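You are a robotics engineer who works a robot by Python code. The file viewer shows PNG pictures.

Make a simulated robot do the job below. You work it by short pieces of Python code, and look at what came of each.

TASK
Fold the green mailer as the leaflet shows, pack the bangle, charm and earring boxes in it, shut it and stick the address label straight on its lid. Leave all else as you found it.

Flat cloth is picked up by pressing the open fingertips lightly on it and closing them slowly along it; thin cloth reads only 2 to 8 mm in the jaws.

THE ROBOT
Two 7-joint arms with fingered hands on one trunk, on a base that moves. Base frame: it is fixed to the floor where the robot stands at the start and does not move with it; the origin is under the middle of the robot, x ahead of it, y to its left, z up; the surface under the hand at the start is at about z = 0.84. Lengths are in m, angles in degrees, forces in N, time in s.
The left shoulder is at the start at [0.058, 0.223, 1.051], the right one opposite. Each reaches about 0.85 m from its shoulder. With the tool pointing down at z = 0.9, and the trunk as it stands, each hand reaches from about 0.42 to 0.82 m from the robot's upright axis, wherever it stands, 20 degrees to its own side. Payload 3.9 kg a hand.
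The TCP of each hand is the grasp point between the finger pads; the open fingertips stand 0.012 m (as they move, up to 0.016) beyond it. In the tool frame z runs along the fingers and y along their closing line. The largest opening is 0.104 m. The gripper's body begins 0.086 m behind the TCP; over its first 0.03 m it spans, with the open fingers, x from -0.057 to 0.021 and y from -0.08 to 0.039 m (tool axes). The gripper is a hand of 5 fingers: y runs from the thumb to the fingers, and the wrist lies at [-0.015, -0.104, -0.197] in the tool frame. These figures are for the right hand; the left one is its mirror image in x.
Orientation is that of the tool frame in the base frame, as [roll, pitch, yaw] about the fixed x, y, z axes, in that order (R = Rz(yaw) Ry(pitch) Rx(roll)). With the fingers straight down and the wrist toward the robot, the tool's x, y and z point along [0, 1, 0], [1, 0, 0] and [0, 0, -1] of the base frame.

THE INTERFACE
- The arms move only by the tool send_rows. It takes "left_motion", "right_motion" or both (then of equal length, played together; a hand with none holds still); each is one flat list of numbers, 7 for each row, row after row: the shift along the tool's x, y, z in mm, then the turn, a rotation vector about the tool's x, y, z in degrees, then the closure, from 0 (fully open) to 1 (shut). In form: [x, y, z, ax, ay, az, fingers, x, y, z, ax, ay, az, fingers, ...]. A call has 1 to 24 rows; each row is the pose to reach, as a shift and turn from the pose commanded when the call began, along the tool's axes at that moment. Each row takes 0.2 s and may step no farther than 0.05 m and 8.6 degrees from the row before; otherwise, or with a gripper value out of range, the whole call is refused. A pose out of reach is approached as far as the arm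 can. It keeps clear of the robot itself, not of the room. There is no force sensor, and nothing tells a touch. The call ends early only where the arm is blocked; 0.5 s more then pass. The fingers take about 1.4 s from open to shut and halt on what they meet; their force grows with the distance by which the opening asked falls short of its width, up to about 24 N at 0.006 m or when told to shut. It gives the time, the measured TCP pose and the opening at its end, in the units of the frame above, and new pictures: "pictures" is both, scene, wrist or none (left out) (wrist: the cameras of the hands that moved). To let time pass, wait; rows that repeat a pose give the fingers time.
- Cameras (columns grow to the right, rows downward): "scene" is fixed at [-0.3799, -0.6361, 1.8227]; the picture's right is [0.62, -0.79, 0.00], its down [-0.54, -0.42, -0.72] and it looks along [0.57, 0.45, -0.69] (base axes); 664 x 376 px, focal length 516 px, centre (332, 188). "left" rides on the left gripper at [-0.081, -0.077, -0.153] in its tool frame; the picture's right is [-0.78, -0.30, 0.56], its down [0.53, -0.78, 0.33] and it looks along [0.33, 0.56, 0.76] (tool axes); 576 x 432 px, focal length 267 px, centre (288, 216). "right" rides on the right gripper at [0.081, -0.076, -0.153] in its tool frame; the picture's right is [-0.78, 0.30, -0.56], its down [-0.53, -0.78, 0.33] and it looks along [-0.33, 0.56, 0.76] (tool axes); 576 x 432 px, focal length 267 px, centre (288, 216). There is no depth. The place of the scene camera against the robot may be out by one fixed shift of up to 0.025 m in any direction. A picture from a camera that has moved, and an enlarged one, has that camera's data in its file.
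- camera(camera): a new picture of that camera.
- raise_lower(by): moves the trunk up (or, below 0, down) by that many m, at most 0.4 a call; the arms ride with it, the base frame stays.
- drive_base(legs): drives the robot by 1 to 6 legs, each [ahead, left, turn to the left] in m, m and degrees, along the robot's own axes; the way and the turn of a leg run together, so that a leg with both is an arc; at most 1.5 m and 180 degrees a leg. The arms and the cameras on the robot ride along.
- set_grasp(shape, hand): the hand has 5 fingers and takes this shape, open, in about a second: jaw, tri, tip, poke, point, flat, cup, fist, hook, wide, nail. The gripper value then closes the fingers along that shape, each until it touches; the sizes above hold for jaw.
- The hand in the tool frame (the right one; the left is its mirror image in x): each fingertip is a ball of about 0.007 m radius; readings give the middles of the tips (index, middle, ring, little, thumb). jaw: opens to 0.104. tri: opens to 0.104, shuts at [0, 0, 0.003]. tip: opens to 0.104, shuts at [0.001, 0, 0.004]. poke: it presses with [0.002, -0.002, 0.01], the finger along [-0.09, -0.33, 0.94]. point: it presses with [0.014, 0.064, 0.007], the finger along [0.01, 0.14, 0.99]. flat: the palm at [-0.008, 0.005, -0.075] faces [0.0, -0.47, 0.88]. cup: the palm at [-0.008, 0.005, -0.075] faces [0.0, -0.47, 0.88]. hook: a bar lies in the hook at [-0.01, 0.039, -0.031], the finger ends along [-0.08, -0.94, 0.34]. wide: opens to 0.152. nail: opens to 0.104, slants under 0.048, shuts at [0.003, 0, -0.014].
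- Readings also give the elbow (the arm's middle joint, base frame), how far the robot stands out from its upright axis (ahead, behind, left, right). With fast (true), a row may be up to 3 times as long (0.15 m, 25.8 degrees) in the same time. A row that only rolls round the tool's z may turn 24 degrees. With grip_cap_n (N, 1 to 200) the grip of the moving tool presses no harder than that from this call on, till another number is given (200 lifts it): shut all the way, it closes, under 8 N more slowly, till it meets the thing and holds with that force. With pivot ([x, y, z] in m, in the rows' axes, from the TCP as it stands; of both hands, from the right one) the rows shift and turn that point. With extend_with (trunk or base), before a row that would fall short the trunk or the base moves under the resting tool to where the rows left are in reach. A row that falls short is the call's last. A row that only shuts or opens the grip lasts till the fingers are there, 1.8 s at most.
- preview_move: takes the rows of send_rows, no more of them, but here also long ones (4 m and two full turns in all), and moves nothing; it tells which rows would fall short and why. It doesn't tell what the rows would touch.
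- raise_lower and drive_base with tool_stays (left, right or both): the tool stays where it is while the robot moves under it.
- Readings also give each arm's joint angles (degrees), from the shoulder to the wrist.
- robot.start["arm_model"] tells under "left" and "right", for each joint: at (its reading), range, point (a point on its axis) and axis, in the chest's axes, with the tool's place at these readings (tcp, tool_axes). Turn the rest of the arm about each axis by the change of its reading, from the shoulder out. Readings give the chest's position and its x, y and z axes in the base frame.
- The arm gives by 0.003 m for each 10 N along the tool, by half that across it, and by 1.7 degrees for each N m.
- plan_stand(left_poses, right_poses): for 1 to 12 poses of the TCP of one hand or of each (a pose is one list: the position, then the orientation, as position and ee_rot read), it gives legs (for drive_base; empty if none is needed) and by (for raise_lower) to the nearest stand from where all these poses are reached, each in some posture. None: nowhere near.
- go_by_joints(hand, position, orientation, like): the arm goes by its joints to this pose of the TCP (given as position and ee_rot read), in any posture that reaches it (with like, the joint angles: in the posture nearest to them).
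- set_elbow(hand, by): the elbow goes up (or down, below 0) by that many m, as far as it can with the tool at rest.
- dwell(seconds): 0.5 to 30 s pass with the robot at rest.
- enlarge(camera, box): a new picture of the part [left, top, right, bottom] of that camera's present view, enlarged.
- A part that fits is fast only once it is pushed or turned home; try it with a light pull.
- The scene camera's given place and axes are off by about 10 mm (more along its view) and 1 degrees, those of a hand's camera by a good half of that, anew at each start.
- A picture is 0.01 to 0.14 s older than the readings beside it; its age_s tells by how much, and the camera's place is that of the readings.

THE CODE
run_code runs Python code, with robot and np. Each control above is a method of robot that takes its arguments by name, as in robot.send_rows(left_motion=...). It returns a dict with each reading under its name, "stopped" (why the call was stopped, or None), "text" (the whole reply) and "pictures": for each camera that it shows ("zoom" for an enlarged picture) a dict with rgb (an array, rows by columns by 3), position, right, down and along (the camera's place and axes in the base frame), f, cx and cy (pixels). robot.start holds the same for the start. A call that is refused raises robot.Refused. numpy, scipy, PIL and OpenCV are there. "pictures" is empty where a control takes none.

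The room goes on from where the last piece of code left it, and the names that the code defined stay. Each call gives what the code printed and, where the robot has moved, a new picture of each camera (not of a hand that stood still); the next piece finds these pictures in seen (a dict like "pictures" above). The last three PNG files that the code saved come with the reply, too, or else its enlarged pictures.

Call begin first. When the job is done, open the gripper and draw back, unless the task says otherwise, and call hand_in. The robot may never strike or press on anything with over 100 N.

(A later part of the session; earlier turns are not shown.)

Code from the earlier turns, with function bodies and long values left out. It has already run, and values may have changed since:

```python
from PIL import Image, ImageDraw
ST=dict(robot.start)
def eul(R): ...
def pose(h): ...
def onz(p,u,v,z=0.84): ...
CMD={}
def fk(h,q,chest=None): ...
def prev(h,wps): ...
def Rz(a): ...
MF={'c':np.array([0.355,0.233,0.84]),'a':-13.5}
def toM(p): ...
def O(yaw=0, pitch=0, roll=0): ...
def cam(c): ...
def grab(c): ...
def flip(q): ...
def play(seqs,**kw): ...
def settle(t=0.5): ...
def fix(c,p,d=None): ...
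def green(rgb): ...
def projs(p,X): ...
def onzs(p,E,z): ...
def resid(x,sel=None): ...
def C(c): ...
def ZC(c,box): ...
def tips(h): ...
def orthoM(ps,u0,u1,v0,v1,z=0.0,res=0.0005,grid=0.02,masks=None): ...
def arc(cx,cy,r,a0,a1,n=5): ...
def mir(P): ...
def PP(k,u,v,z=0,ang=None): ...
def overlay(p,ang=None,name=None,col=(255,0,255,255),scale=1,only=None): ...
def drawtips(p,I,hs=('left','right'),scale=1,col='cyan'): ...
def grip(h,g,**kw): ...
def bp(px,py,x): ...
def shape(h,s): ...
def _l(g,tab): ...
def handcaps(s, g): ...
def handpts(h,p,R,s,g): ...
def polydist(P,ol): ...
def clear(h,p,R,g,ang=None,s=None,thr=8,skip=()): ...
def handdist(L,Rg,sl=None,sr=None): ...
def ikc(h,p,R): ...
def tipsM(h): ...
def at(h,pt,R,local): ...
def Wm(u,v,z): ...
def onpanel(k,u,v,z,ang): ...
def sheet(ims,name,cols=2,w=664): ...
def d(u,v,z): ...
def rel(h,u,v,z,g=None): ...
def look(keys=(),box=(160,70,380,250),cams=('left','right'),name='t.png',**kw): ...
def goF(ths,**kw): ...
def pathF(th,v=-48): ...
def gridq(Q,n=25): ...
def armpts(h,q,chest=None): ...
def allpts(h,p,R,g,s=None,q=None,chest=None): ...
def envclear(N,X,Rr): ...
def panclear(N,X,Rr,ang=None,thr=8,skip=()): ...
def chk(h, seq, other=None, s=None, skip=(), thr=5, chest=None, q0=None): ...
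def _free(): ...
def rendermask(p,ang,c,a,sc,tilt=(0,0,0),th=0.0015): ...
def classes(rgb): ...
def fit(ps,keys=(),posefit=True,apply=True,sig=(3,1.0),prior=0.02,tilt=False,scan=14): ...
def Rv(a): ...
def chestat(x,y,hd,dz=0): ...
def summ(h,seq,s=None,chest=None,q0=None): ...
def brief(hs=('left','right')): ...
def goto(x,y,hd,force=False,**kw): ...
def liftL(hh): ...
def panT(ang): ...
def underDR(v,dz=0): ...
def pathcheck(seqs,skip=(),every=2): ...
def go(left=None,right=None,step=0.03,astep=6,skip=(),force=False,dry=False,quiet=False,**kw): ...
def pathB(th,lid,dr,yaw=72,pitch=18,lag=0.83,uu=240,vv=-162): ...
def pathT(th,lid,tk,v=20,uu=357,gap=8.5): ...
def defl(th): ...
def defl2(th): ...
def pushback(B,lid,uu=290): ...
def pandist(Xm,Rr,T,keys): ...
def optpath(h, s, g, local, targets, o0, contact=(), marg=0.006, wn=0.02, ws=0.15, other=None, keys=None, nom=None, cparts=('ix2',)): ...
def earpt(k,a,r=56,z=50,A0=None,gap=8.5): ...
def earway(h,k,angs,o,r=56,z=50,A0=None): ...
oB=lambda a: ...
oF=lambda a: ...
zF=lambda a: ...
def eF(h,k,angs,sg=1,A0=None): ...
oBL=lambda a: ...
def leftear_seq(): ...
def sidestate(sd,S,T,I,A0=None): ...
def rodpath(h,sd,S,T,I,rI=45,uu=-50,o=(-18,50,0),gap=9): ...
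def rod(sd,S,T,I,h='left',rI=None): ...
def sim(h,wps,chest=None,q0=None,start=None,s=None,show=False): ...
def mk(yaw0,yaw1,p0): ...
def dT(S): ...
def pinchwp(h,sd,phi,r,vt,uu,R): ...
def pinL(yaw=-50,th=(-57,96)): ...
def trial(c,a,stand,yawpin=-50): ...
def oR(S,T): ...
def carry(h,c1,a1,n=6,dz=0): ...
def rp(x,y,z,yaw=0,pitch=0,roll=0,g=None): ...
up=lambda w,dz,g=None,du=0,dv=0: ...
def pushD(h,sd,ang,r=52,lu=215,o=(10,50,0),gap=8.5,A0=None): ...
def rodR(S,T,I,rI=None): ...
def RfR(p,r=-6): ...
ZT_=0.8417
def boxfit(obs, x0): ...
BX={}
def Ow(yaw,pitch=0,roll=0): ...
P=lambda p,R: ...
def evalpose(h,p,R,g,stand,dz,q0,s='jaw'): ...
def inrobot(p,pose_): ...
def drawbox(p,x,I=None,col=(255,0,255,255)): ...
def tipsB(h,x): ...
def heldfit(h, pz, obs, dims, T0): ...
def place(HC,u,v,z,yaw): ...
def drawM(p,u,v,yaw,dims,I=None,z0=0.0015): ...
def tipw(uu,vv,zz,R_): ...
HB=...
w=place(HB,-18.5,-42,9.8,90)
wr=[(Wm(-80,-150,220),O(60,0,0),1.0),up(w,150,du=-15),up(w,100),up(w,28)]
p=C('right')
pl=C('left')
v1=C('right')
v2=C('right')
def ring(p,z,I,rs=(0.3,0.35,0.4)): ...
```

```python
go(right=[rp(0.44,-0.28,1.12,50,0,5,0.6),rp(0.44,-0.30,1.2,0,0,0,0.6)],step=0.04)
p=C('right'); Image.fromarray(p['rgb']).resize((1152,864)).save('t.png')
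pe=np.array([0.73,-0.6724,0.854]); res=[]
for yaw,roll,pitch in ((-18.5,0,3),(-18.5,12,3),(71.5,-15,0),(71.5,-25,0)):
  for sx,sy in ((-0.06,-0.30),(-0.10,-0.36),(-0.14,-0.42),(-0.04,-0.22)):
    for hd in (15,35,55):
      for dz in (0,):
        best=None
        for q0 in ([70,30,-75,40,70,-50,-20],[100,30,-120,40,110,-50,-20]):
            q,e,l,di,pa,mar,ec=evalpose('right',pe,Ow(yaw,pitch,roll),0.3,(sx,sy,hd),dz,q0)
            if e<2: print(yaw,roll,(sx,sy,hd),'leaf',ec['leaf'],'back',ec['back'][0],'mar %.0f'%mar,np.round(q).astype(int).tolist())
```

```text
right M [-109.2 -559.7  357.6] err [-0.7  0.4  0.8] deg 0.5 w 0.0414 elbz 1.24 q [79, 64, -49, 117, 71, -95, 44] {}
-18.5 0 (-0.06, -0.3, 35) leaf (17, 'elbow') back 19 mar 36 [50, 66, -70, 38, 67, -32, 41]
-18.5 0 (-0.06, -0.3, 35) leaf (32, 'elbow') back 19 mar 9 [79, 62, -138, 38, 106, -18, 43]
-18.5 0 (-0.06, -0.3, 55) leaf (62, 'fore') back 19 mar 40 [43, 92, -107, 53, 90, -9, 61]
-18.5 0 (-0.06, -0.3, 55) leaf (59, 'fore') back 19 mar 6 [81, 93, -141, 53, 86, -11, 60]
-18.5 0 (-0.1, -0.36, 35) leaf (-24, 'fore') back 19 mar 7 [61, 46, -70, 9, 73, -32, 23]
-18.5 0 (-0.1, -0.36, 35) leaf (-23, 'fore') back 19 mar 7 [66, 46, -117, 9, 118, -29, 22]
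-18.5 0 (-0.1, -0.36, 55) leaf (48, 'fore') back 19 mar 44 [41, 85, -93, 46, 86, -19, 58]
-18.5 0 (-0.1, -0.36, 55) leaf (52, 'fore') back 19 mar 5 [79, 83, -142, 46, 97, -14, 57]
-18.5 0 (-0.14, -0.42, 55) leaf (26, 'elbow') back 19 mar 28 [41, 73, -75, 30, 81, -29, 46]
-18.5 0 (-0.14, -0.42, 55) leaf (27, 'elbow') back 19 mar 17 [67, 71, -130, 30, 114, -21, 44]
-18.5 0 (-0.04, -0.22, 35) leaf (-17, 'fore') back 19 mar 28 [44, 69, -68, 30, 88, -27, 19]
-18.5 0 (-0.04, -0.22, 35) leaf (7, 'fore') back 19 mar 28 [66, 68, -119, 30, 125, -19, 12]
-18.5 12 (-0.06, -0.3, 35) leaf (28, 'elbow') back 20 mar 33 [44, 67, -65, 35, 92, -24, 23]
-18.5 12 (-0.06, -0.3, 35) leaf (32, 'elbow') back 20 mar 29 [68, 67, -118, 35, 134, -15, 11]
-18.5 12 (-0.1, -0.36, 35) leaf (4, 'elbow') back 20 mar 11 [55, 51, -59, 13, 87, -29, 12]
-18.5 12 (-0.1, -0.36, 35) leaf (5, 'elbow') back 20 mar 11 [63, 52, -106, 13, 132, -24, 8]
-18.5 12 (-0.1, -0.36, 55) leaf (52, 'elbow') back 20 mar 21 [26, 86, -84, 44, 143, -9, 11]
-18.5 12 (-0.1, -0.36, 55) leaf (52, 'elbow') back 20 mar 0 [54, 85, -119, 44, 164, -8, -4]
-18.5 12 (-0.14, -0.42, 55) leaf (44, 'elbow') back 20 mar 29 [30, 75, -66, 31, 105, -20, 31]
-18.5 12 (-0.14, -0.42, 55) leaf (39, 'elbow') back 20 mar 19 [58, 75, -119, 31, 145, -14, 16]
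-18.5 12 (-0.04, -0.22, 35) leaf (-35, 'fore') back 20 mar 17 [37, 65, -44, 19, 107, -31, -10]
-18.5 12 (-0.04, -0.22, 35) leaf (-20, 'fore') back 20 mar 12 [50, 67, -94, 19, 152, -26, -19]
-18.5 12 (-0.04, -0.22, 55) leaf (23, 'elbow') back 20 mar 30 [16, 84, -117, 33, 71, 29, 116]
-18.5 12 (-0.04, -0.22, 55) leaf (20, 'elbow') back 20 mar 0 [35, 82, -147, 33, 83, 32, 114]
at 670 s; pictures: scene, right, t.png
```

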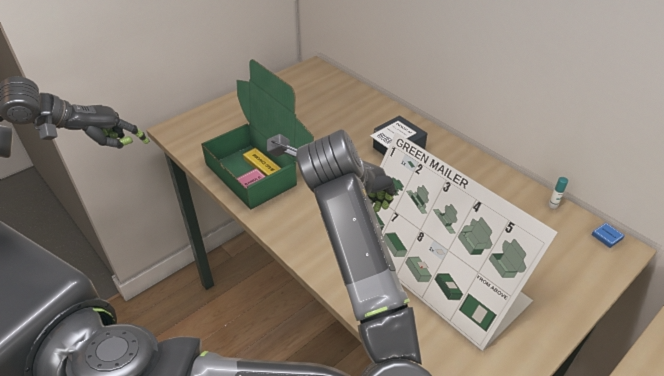

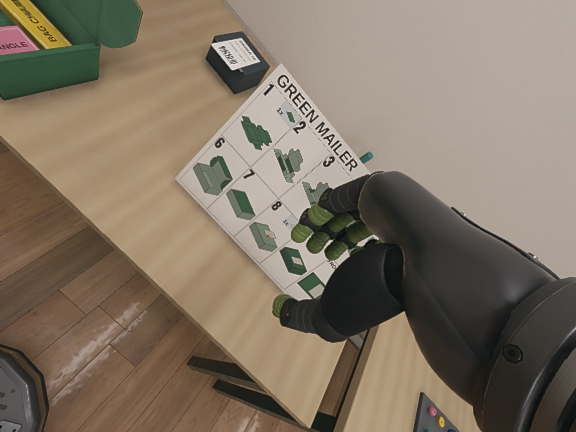

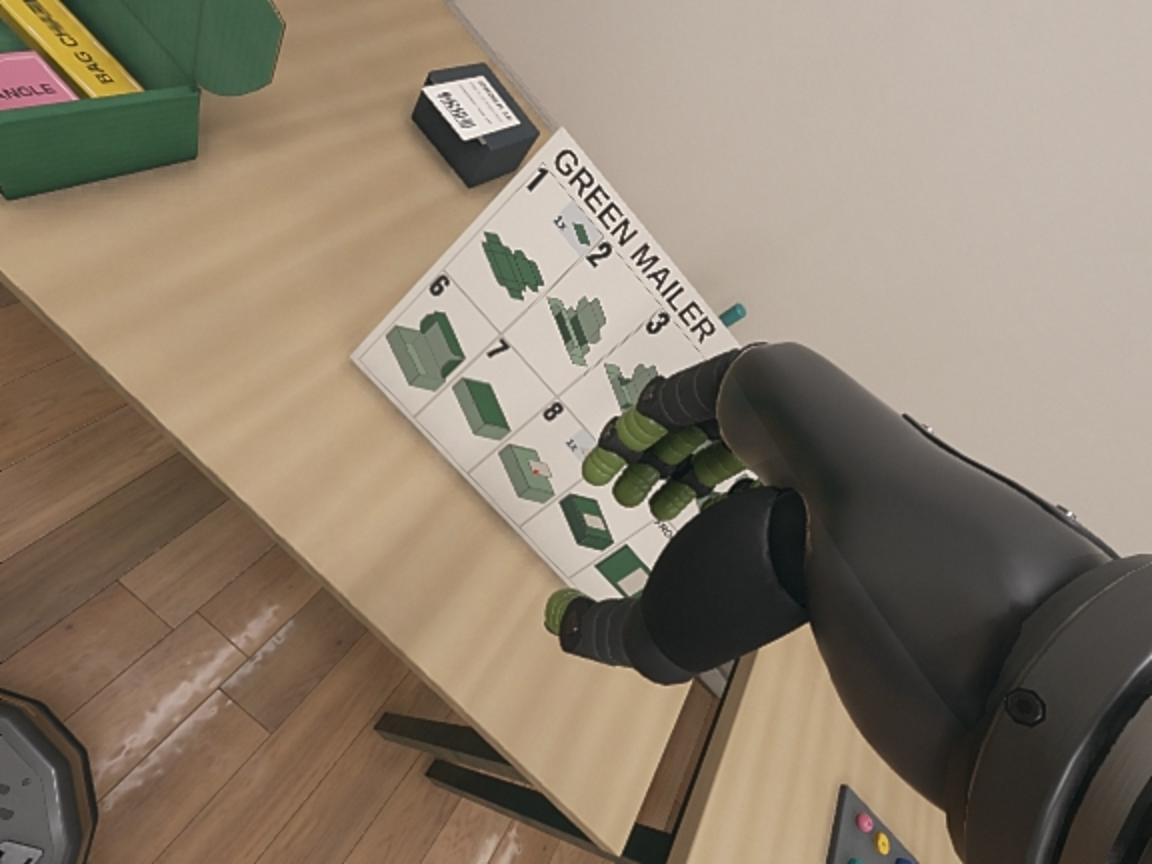

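```python
print([np.round(onz(p,u/2,v/2,0),3) for u,v in ((385,713),(375,728),(388,740),(435,761),(426,776))])
leg=np.array([0.115,-0.607])
for sx,sy in ((-0.05,-0.31),(-0.06,-0.34),(-0.08,-0.36),(-0.10,-0.39)):
    for hd in (42,50,58):
        for q0 in ([60,70,-70,50,70,-40,20],):
            q,e,l,di,pa,mar,ec=evalpose('right',pe,Ow(-18.5,2,0),0.3,(sx,sy,hd),0,q0)
            el=fk('right',q,chestat(sx,sy,hd))[2][3]
            print((sx,sy,hd),'err %.0f'%e,'leg %.3f'%np.hypot(sx-leg[0],sy-leg[1]),'leaf',ec['leaf'],'mar %.0f'%mar,np.round(q).astype(int).tolist(),el.round(2))
```

```text
[array([ 0.131, -0.61 ,  0.   ]), array([ 0.097, -0.607,  0.   ]), array([ 0.089, -0.646,  0.   ]), array([ 0.097, -0.769,  0.   ]), array([ 0.064, -0.766,  0.   ])]
(-0.05, -0.31, 42) err 0 leg 0.340 leaf (48, 'elbow') mar 49 [42, 79, -77, 51, 69, -28, 55] [ 0.36 -0.67  1.2 ]
(-0.05, -0.31, 50) err 0 leg 0.340 leaf (65, 'elbow') mar 54 [38, 89, -90, 56, 76, -18, 65] [ 0.38 -0.65  1.24]
(-0.05, -0.31, 58) err 0 leg 0.340 leaf (80, 'fore') mar 37 [40, 96, -110, 58, 81, -7, 74] [ 0.41 -0.61  1.26]
(-0.06, -0.34, 42) err 0 leg 0.319 leaf (56, 'elbow') mar 49 [44, 76, -75, 51, 64, -31, 58] [ 0.36 -0.69  1.19]
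(-0.06, -0.34, 50) err 0 leg 0.319 leaf (70, 'fore') mar 54 [39, 87, -86, 56, 70, -22, 68] [ 0.38 -0.67  1.23]
(-0.06, -0.34, 58) err 0 leg 0.319 leaf (81, 'fore') mar 42 [41, 95, -105, 59, 72, -12, 80] [ 0.4  -0.63  1.26]
(-0.08, -0.36, 42) err 0 leg 0.315 leaf (46, 'elbow') mar 42 [47, 71, -73, 44, 65, -34, 52] [ 0.35 -0.68  1.18]
(-0.08, -0.36, 50) err 0 leg 0.315 leaf (60, 'elbow') mar 49 [40, 83, -81, 51, 72, -26, 62] [ 0.37 -0.67  1.21]
(-0.08, -0.36, 58) err 0 leg 0.315 leaf (72, 'fore') mar 50 [37, 91, -97, 55, 81, -15, 70] [ 0.39 -0.64  1.25]
(-0.1, -0.39, 42) err 0 leg 0.305 leaf (38, 'elbow') mar 33 [52, 64, -72, 35, 64, -36, 48] [ 0.34 -0.68  1.16]
(-0.1, -0.39, 50) err 0 leg 0.305 leaf (55, 'elbow') mar 43 [42, 77, -76, 45, 70, -30, 58] [ 0.36 -0.68  1.19]
(-0.1, -0.39, 58) err 0 leg 0.305 leaf (65, 'elbow') mar 48 [36, 88, -90, 50, 81, -20, 65] [ 0.38 -0.66  1.23]
at 670 s; pictures: none, as the robot has not moved
```

```python
go(right=[rp(0.40,-0.38,1.29,-25,10,0,0.3)],step=0.04); print(ST['right_elbow'])
goto(-0.30,-0.29,6); goto(-0.30,-0.29,50); goto(-0.12,-0.31,50)
brief(); print(ST['right_elbow'],ST['stands out'])
```

```text
right M [-120.9 -649.7  447.9] err [-0.5 -0.9  1.1] deg 0.3 w 0.0722 elbz 1.27 q [90, 70, -44, 119, 65, -111, 57] {}
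[-0.1675, -0.5532, 1.2736]
base [-0.3041, -0.3002, 5.3] None
base [-0.2978, -0.2912, 48.6] None
base [-0.1243, -0.3108, 50.0] None
left M [-414.  -116.8  256.8] err [0. 0. 0.] deg 0.0 w 0.0959 elbz 1.26 q [102, 86, -99, 126, 78, -47, 21] {}
right M [ 185.  -437.8  447. ] err [0. 0. 0.] deg 0.0 w 0.0723 elbz 1.27 q [90, 70, -44, 119, 65, -111, 57] {'leaf': (85, 'elbow')}
[0.3691, -0.5432, 1.2709] [0.479, 0.317, 0.615, 0.603]
at 678 s; pictures: scene, right, left
```

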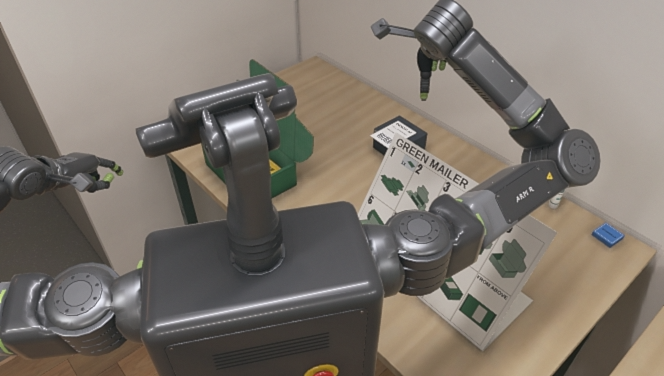

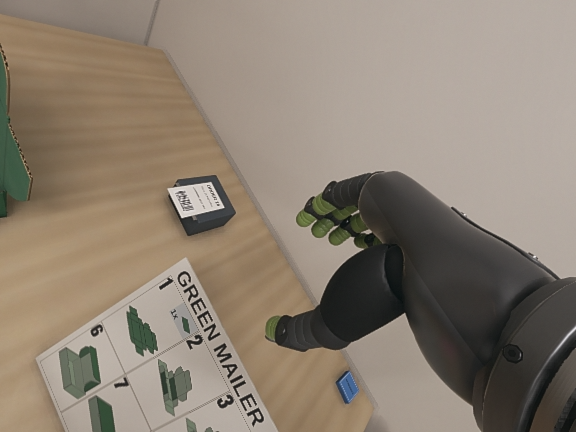

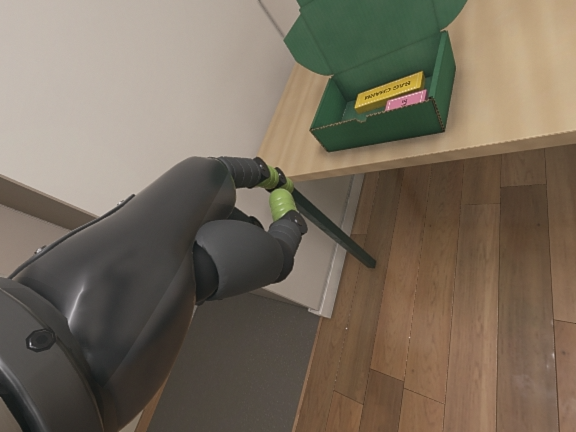

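```python
goto(-0.062,-0.318,50)
Re=Ow(-18.5,2,0)
wr=[(np.array([0.60,-0.50,1.25]),Ow(5,8,0),0.3),(pe+[-0.04,0,0.27],Re,0.3),(pe+[-0.02,0,0.12],Re,0.3),(pe,Re,0.3)]
sim('right',wr,show=True); go(right=wr,dry=True); print(prev('right',wr)[:100])
```

```text
base [-0.0572, -0.3204, 50.0] None
[271, -459, 441] [88, 76, -43, 120, 66, -109, 56]
[291, -486, 436] [87, 82, -43, 120, 68, -106, 54]
[311, -513, 431] [86, 88, -43, 120, 69, -103, 52]
[330, -540, 427] [85, 93, -45, 119, 70, -99, 51]
[350, -567, 422] [85, 98, -47, 117, 71, -96, 49]
[370, -594, 417] [85, 103, -49, 115, 71, -93, 46]
[390, -621, 412] [85, 106, -51, 113, 71, -90, 44]
[409, -648, 407] [85, 109, -53, 110, 71, -87, 41]
[427, -669, 389] [85, 112, -57, 107, 70, -84, 42]
[445, -690, 371] [85, 113, -60, 105, 69, -81, 42]
[463, -711, 353] [84, 114, -64, 101, 68, -78, 42]
[481, -733, 335] [84, 115, -67, 97, 68, -75, 42]
[499, -754, 317] [83, 115, -70, 93, 67, -73, 42]
[517, -775, 299] [83, 114, -73, 88, 67, -70, 42]
[536, -796, 281] [83, 113, -75, 82, 67, -68, 42]
[539, -795, 251] [82, 112, -81, 82, 66, -63, 44]
[543, -794, 221] [82, 112, -86, 81, 66, -58, 47]
[547, -793, 191] [82, 111, -91, 80, 66, -53, 49]
[551, -792, 161] [81, 109, -96, 78, 65, -48, 52]
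[555, -792, 131] [81, 106, -101, 75, 65, -42, 55]
[560, -790, 101] [79, 103, -107, 72, 66, -37, 58]
[565, -789, 71] [78, 99, -112, 67, 67, -31, 61]
[570, -788, 41] [75, 95, -117, 62, 70, -25, 64]
[575, -787, 11] [70, 89, -122, 56, 75, -18, 67]
err 0 margin 6 j6min 18 dq 6 {'leaf': 67, 'glue': 80, 'table': 1, 'back': 18} [70, 89, -122, 56, 75, -18, 67]
near {('right', 'back'): (18, 'f20', 27)}
every row is in reach
right fingertips at the last pose, as now bent (base frame): [[0.772, -0.678,
at 680 s; pictures: scene, right, left
```

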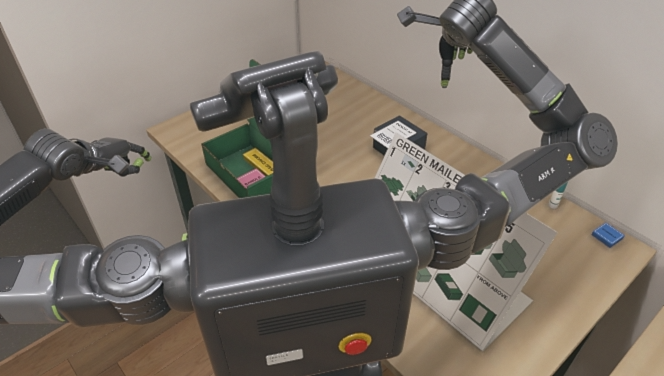

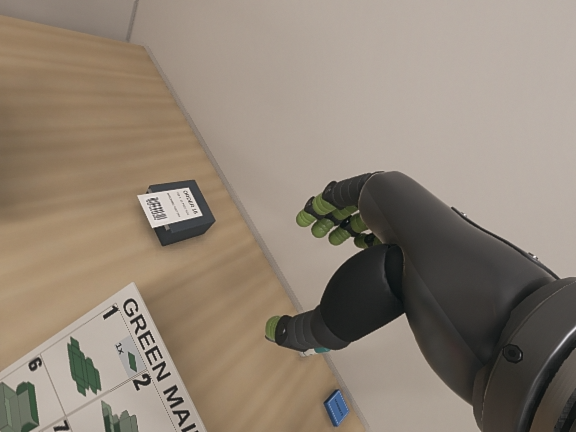

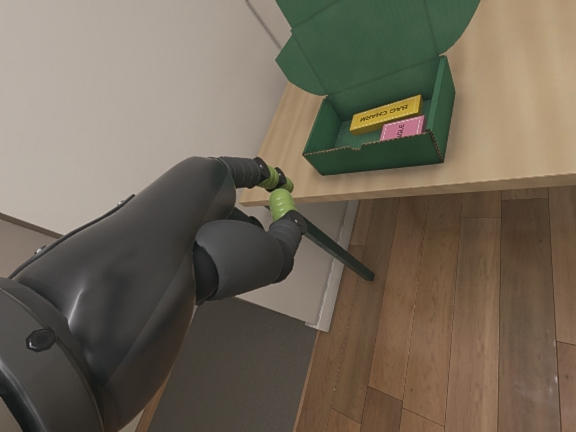

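```python
go(right=wr[:2],step=0.03); print(ST['right_elbow'])
go(right=wr[2:3],step=0.02); print(ST['right_elbow'])
pz=ZC('right',(170,190,370,340)); drawbox(pz,BX['ear']).resize((1152,864)).save('t.png')
```

```text
right M [ 533.6 -794.4  282.2] err [-1.9  1.6  1.4] deg 0.1 w 0.0723 elbz 1.28 q [78, 112, -73, 82, 68, -67, 42] {'back': (59, 'f20')}
[0.2904, -0.7343, 1.2823]
near {('right', 'back'): (38, 'f20', 7)}
right M [ 554.3 -790.3  131.8] err [-0.7  1.3  1. ] deg 0.1 w 0.0723 elbz 1.27 q [74, 106, -97, 75, 67, -41, 56] {'back': (39, 'f20')}
[0.3197, -0.7121, 1.2695]
at 687 s; pictures: scene, right, t.png
```

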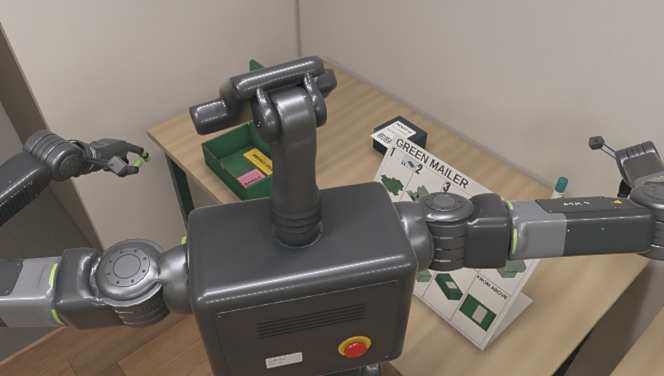

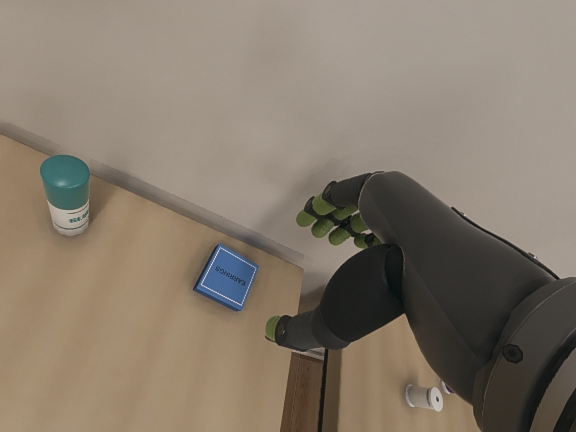

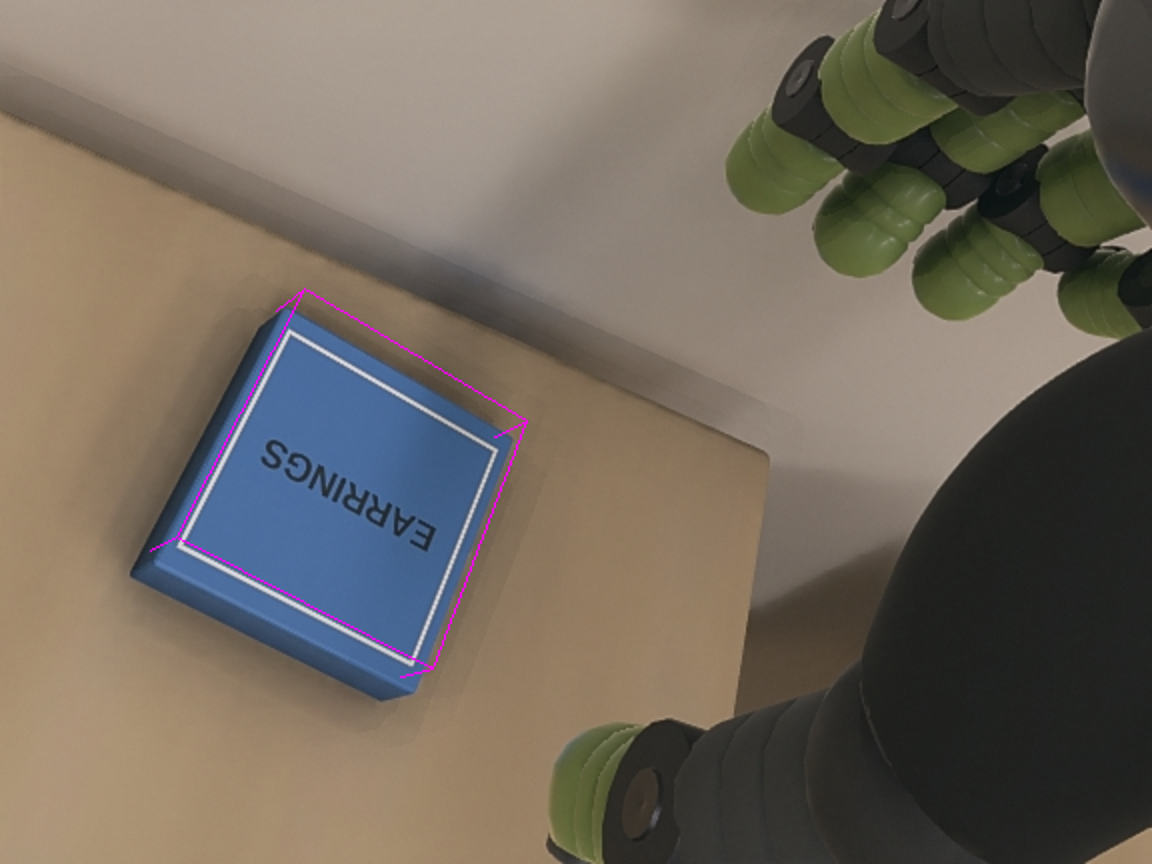

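```python
BX['ear']=boxfit([(pz,u/2,v/2,i,t) for u,v,i,t in ((288,306,0,1),(513,438,1,1),(416,692,2,1),(156,561,3,1),(130,576,3,0),(382,702,2,0),(259,327,0,0))],BX['ear'])
x=BX['ear']; print([np.round(onz(pz,u/2,v/2,ZT_),3) for u,v in ((0,113),(768,458))])
Re=Ow(x[2],0.5,0); e=(pose('right')[0]-CMD['right'][0])*[1,1,0]
pe=np.array([x[0],x[1],0.8565])+Rz(x[2])@np.array([0,0.005,0])-e
go(right=[(pe+[-0.004,0,0.05],Re,0.3),(pe+[0,0,0.02],Re,0.3),(pe,Re,0.3)],step=0.012); print(ST['right_elbow'])
print(tipsB('right',x))
p=C('right'); drawbox(p,x).resize((1152,864)).save('t.png')
```

```text
[ 0.7254 -0.669 ] yaw -18.4 [54.4 54.5 15. ] rms 0.3
[array([ 0.791, -0.595,  0.842]), array([ 0.755, -0.781,  0.842])]
near {('right', 'back'): (21, 'f20', 8)}
right M [ 568.8 -778.9   14.9] err [-1.6  2.3  1.6] deg 0.4 w 0.0723 elbz 1.24 q [64, 90, -113, 58, 77, -21, 63] {'leaf': (68, 'fore'), 'glue': (81, 'cam'), 'back': (23, 'f20')}
[0.3791, -0.6518, 1.2405]
[[ 42.1  11.3  12.2]
 [ 41.8  -5.6  12.9]
 [ 43.3 -21.1  15.5]
 [ 45.1 -37.3  29.7]
 [-45.    6.   12.3]]
at 689 s; pictures: scene, right, t.png
```

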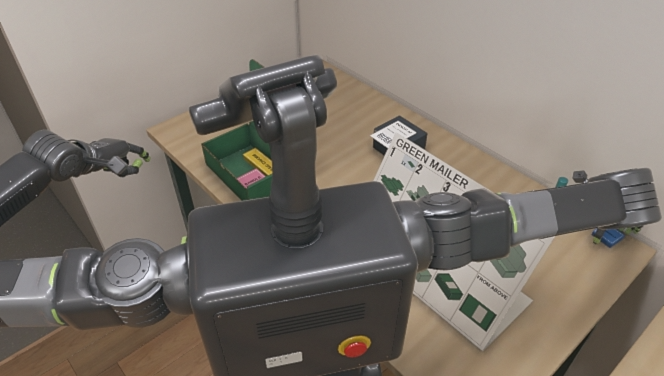

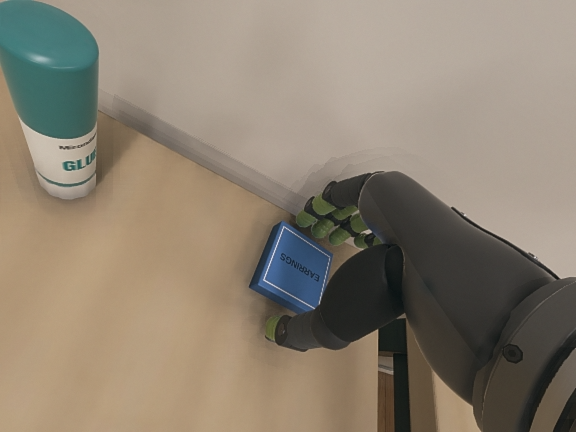

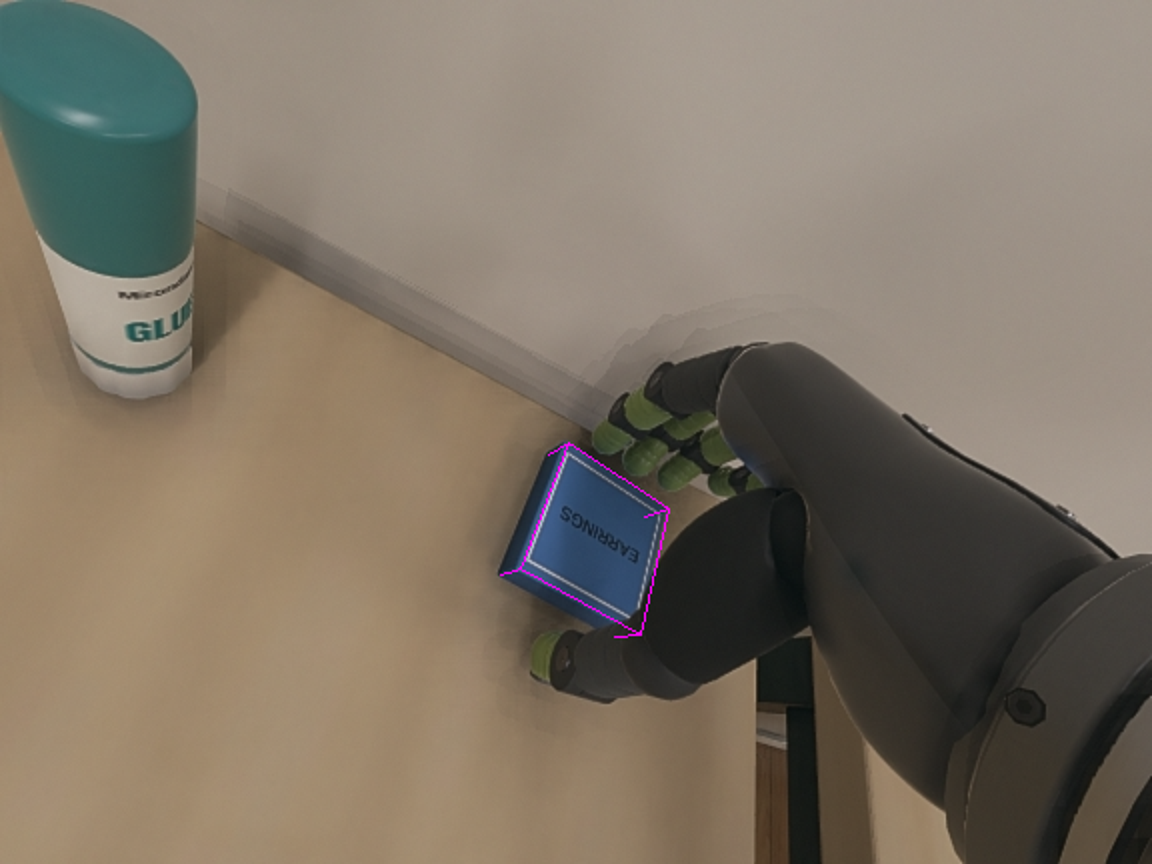

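```python
go(right=[(pe+[0.001,-0.001,-0.003],Re,0.3)],step=0.012,quiet=True)
grip('right',1.0,grip_cap_n=12); settle(0.5); print(tipsB('right',x),ST['right_width']); pg=pose('right')
c0=CMD['right'][0].copy()
go(right=[(c0+[-0.003,0,0.02],Re,1.0),(c0+[-0.015,0,0.12],Re,1.0)],step=0.015)
pz=ZC('right',(220,190,380,340)); Image.fromarray(pz['rgb']).save('t.png')
```

```text
[[ 32.5  10.1  10.6]
 [ 31.4  -6.3  10.2]
 [ 31.4 -23.3  14.4]
 [ 27.5 -39.2  26.7]
 [-32.6   5.8  10.7]] 0.048
near {('right', 'back'): (39, 'ix0', 0)}
right M [ 554.2 -783.3  131.4] err [-2.9  1.9  1.1] deg 0.4 w 0.0468 elbz 1.28 q [70, 105, -94, 74, 70, -41, 54] {'back': (55, 'ix0')}
at 696 s; pictures: scene, right, t.png
```

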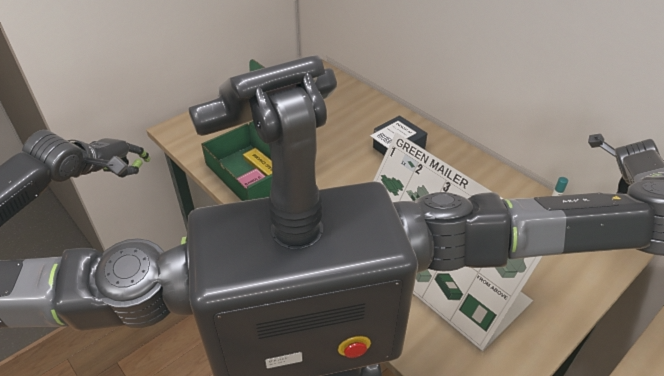

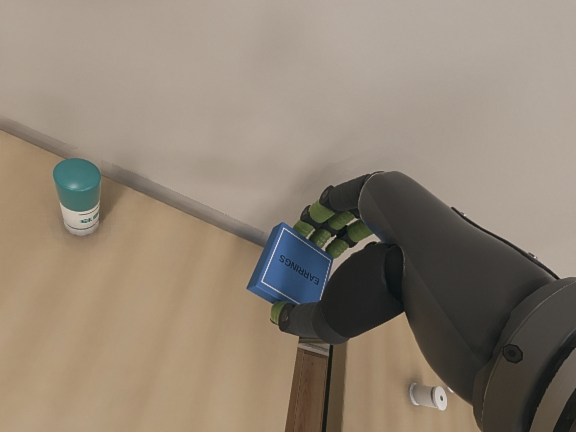

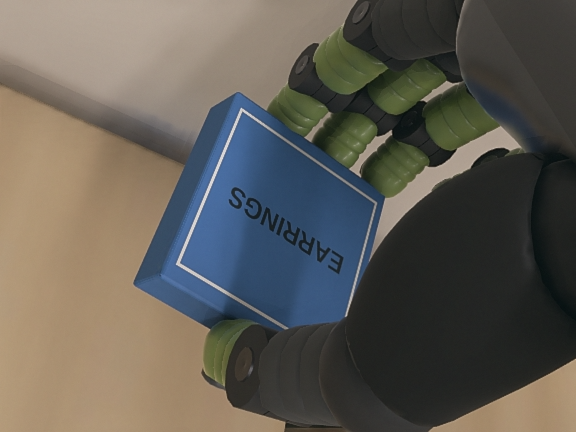

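```python
T0=(pg[1].T@(np.array([x[0],x[1],ZT_+0.0075])-pg[0]),pg[1].T@Rz(x[2]))
HE=heldfit('right',pz,[(239,92,(1,1,1)),(385,198,(1,-1,1)),(160,273,(-1,1,1)),(133,284,(-1,1,-1)),(211,108,(1,1,-1))],np.array([.0545,.0545,.015]),T0)
print(np.round(HE[0]*1000,1))
go(right=[(c0+[-0.04,0,0.27],Re,1.0),(np.array([0.60,-0.50,1.25]),Ow(5,8,0),1.0),(np.array([0.50,-0.27,1.27]),Ow(30,10,0),1.0)],step=0.03)
print(ST['right_elbow'],ST['right_width'])
goto(-0.30,-0.27,50); goto(-0.30,-0.1,8); goto(-0.22,0.13,6)
brief(); print(ST['right_width'])
```

```text
[ 0.3 -2.3 -0.9  0.1 -0.1  2.4] rms 0.8
[-4.1 -3.   5.6]
right M [ 256.4 -444.1  428.2] err [-4.3  2.   1.4] deg 0.2 w 0.0468 elbz 1.25 q [79, 75, -36, 121, 67, -105, 51] {'leaf': (73, 'elbow')}
[0.4203, -0.5825, 1.2543] 0.0468
base [-0.3041, -0.2661, 50.2] None
base [-0.2993, -0.1074, 7.8] None
base [-0.2175, 0.1364, 5.9] None
left M [-231.5  205.4  256.9] err [0. 0. 0.] deg 0.0 w 0.0959 elbz 1.26 q [102, 86, -98, 126, 78, -47, 21] {}
right M [ -31.2 -455.9  429.5] err [0. 0. 0.] deg 0.0 w 0.0468 elbz 1.26 q [79, 75, -36, 121, 67, -105, 52] {}
0.0468
at 709 s; pictures: scene, right, left
```

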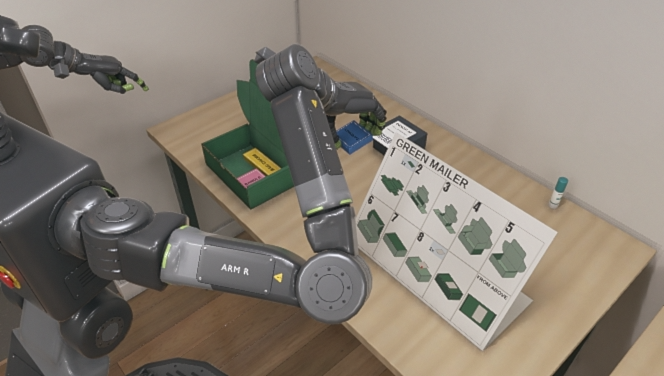

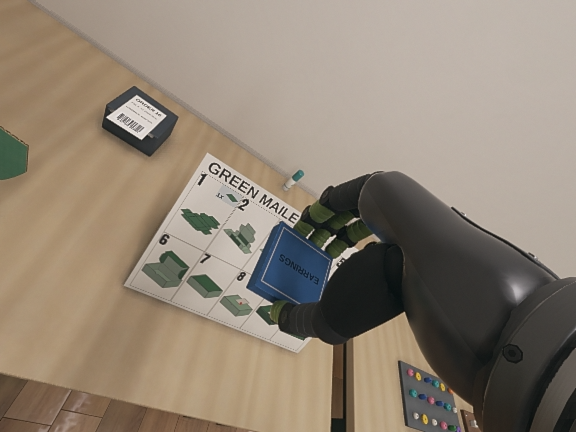

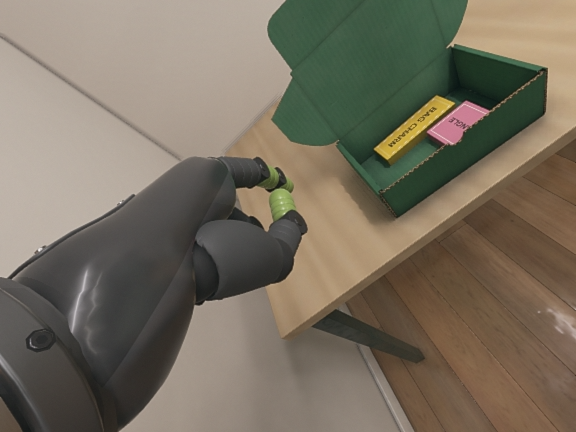

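```python
go(right=[(Wm(-70,-200,250),O(55,0,0),1.0)],step=0.03)
ps=look([],scan=0,name='t2.png')
w=place(HE,-15,50,9.0,90); print(np.round(toM(w[0])*1000,1),eul(Rz(-MF['a'])@w[1]))
wr=[up(w,170,du=-25,dv=-50),up(w,110,du=-3),up(w,28)]
sim('right',wr+[w]); go(right=wr,step=0.025)
p=C('right'); pl=C('left')
sheet([drawM(q,-19,-42,90,(.075,.075,.0165),drawM(q,45,2,90,(.14,.045,.018),overlay(q,only=['base']))) for q in (p,pl)],'t.png')
```

```text
right M [ -68.8 -204.2  253.5] err [ 1.2 -4.2  3.5] deg 0.3 w 0.0468 elbz 1.17 q [64, 48, -51, 119, 67, -81, 25] {}
fit du 0.0 dv 0.0 dyaw 0.00 {}  cost 958
[-19.2  52.8  14.7] [ 179.1474   -0.3273 -177.7035]
err 0 margin 17 j6min 54 dq 9 {'table': 4} [61, -6, -61, 32, 78, -54, -52]
right M [-19.5  51.6  45.2] err [-0.3 -1.2  2.5] deg 0.2 w 0.0466 elbz 1.12 q [63, -2, -62, 41, 77, -57, -45] {}
at 716 s; pictures: scene, right, t2.png, t.png
```

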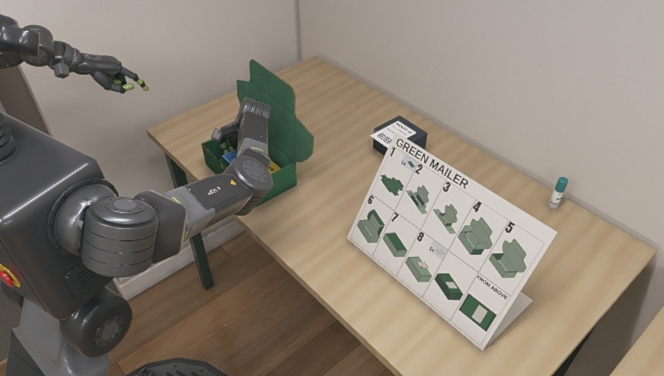

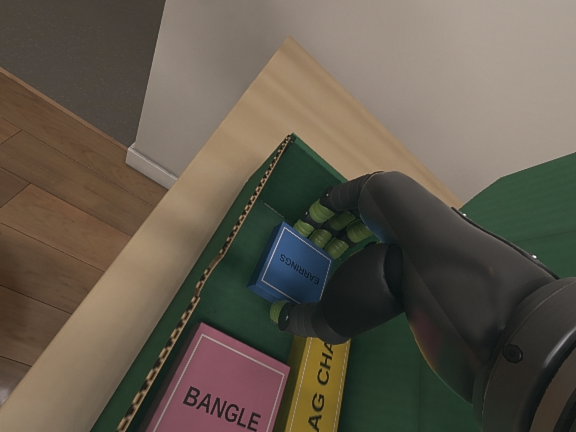

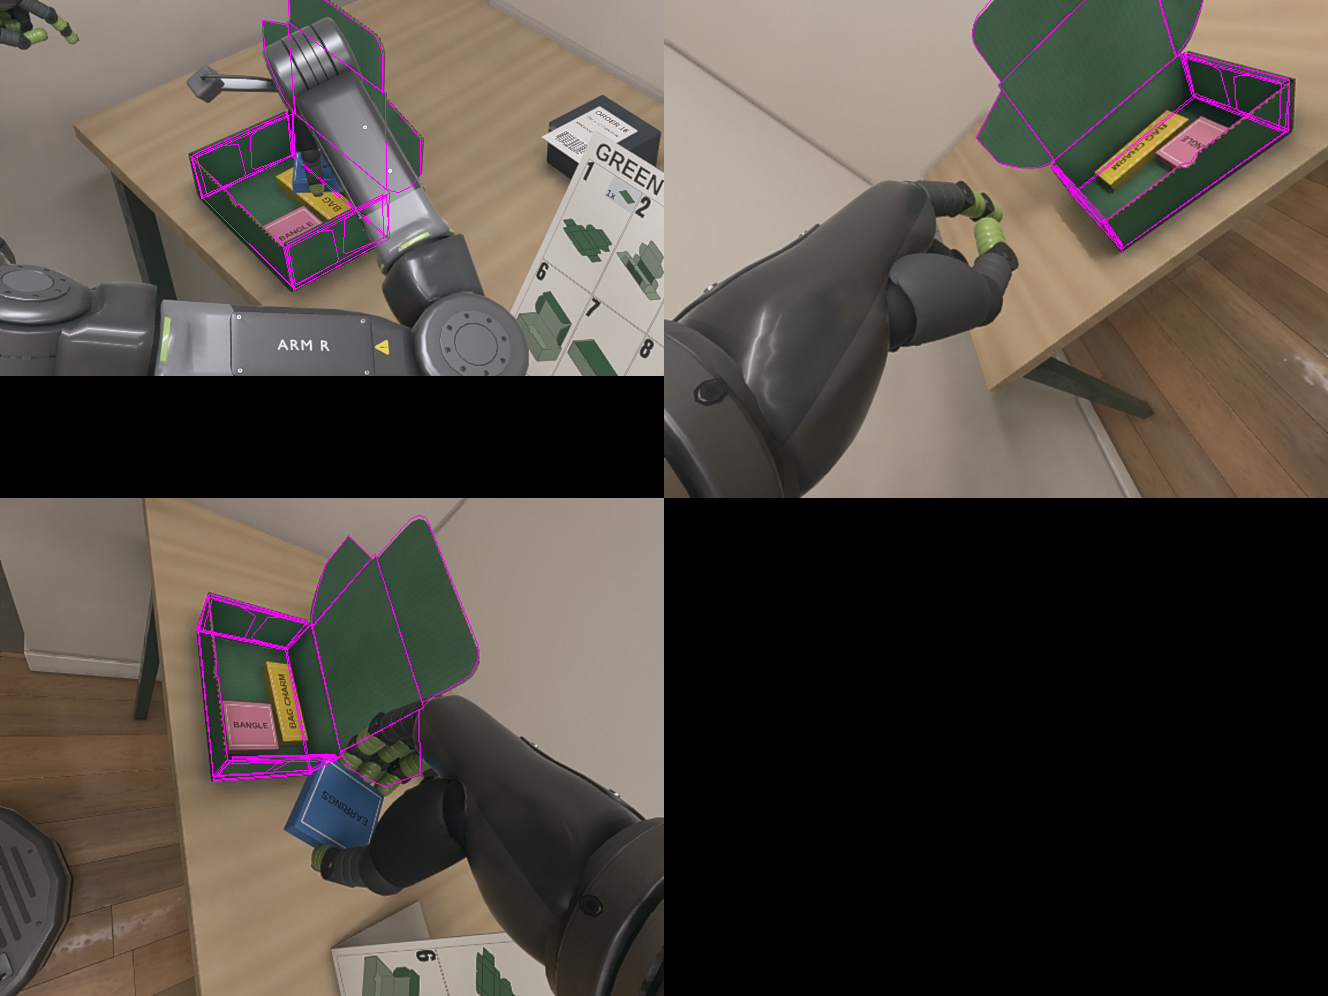

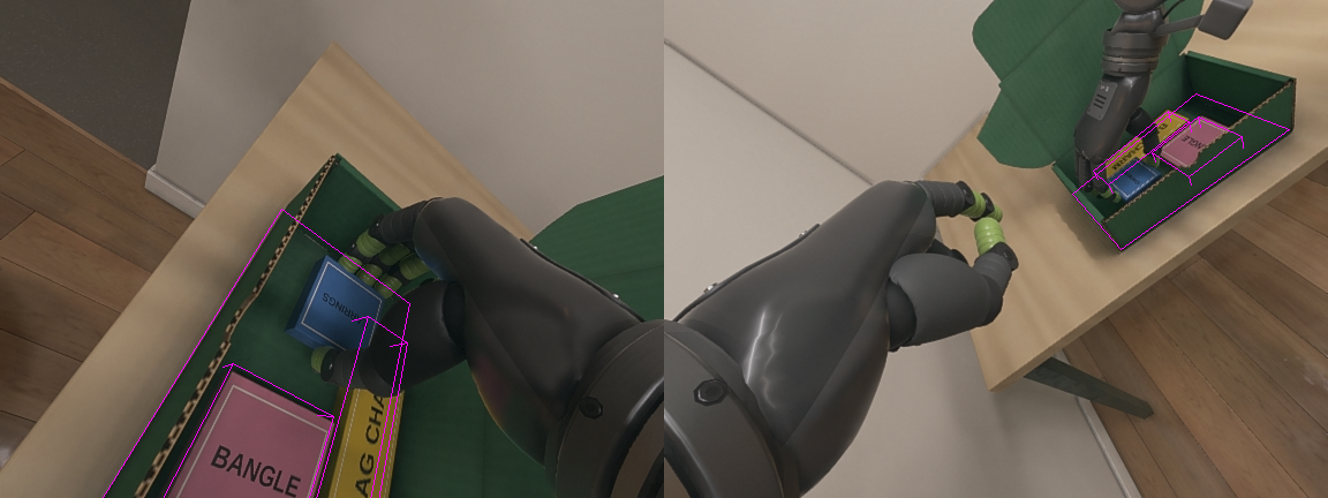

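```python
go(right=[up(w,12),up(w,-1.0)],step=0.006,skip=('base',))
go(right=[up(w,-1.0,0.36,0,-2)],step=0.03,skip='all',quiet=True); settle(0.5); print(tipsM('right'))
go(right=[up(w,40,0.36,0,-3),up(w,130,0.36,-15,-20),(Wm(-90,-100,200),O(60,5,0),0.3)],step=0.02,skip=('base',))
ps=look(['B','lid','F','DL','DR'],scan=4,name='t2.png')
pz=ZC('right',(150,110,350,260)); Image.fromarray(pz['rgb']).resize((1152,864)).save('t.png')
```

```text
right M [-18.   51.6  15.2] err [ 1.1 -1.2  1.5] deg 0.1 w 0.0466 elbz 1.12 q [65, -3, -74, 35, 90, -51, -49] {}
[[-27.2  89.2  11.2]
 [ -9.8  89.4  11.9]
 [  7.4  91.1  15.9]
 [ 21.6  92.6  28.2]
 [-17.5   8.3  11.7]]
right M [ -90.6 -101.   201.7] err [-0.6 -1.   1.7] deg 0.3 w 0.0749 elbz 1.21 q [78, 39, -81, 115, 58, -61, 39] {}
fit du -1.6 dv 1.2 dyaw -0.78 {'B': 83.7, 'lid': 3.0, 'F': 89.2, 'DL': -0.8, 'DR': -7.3}  cost 729
at 723 s; pictures: scene, right, t2.png, t.png
```

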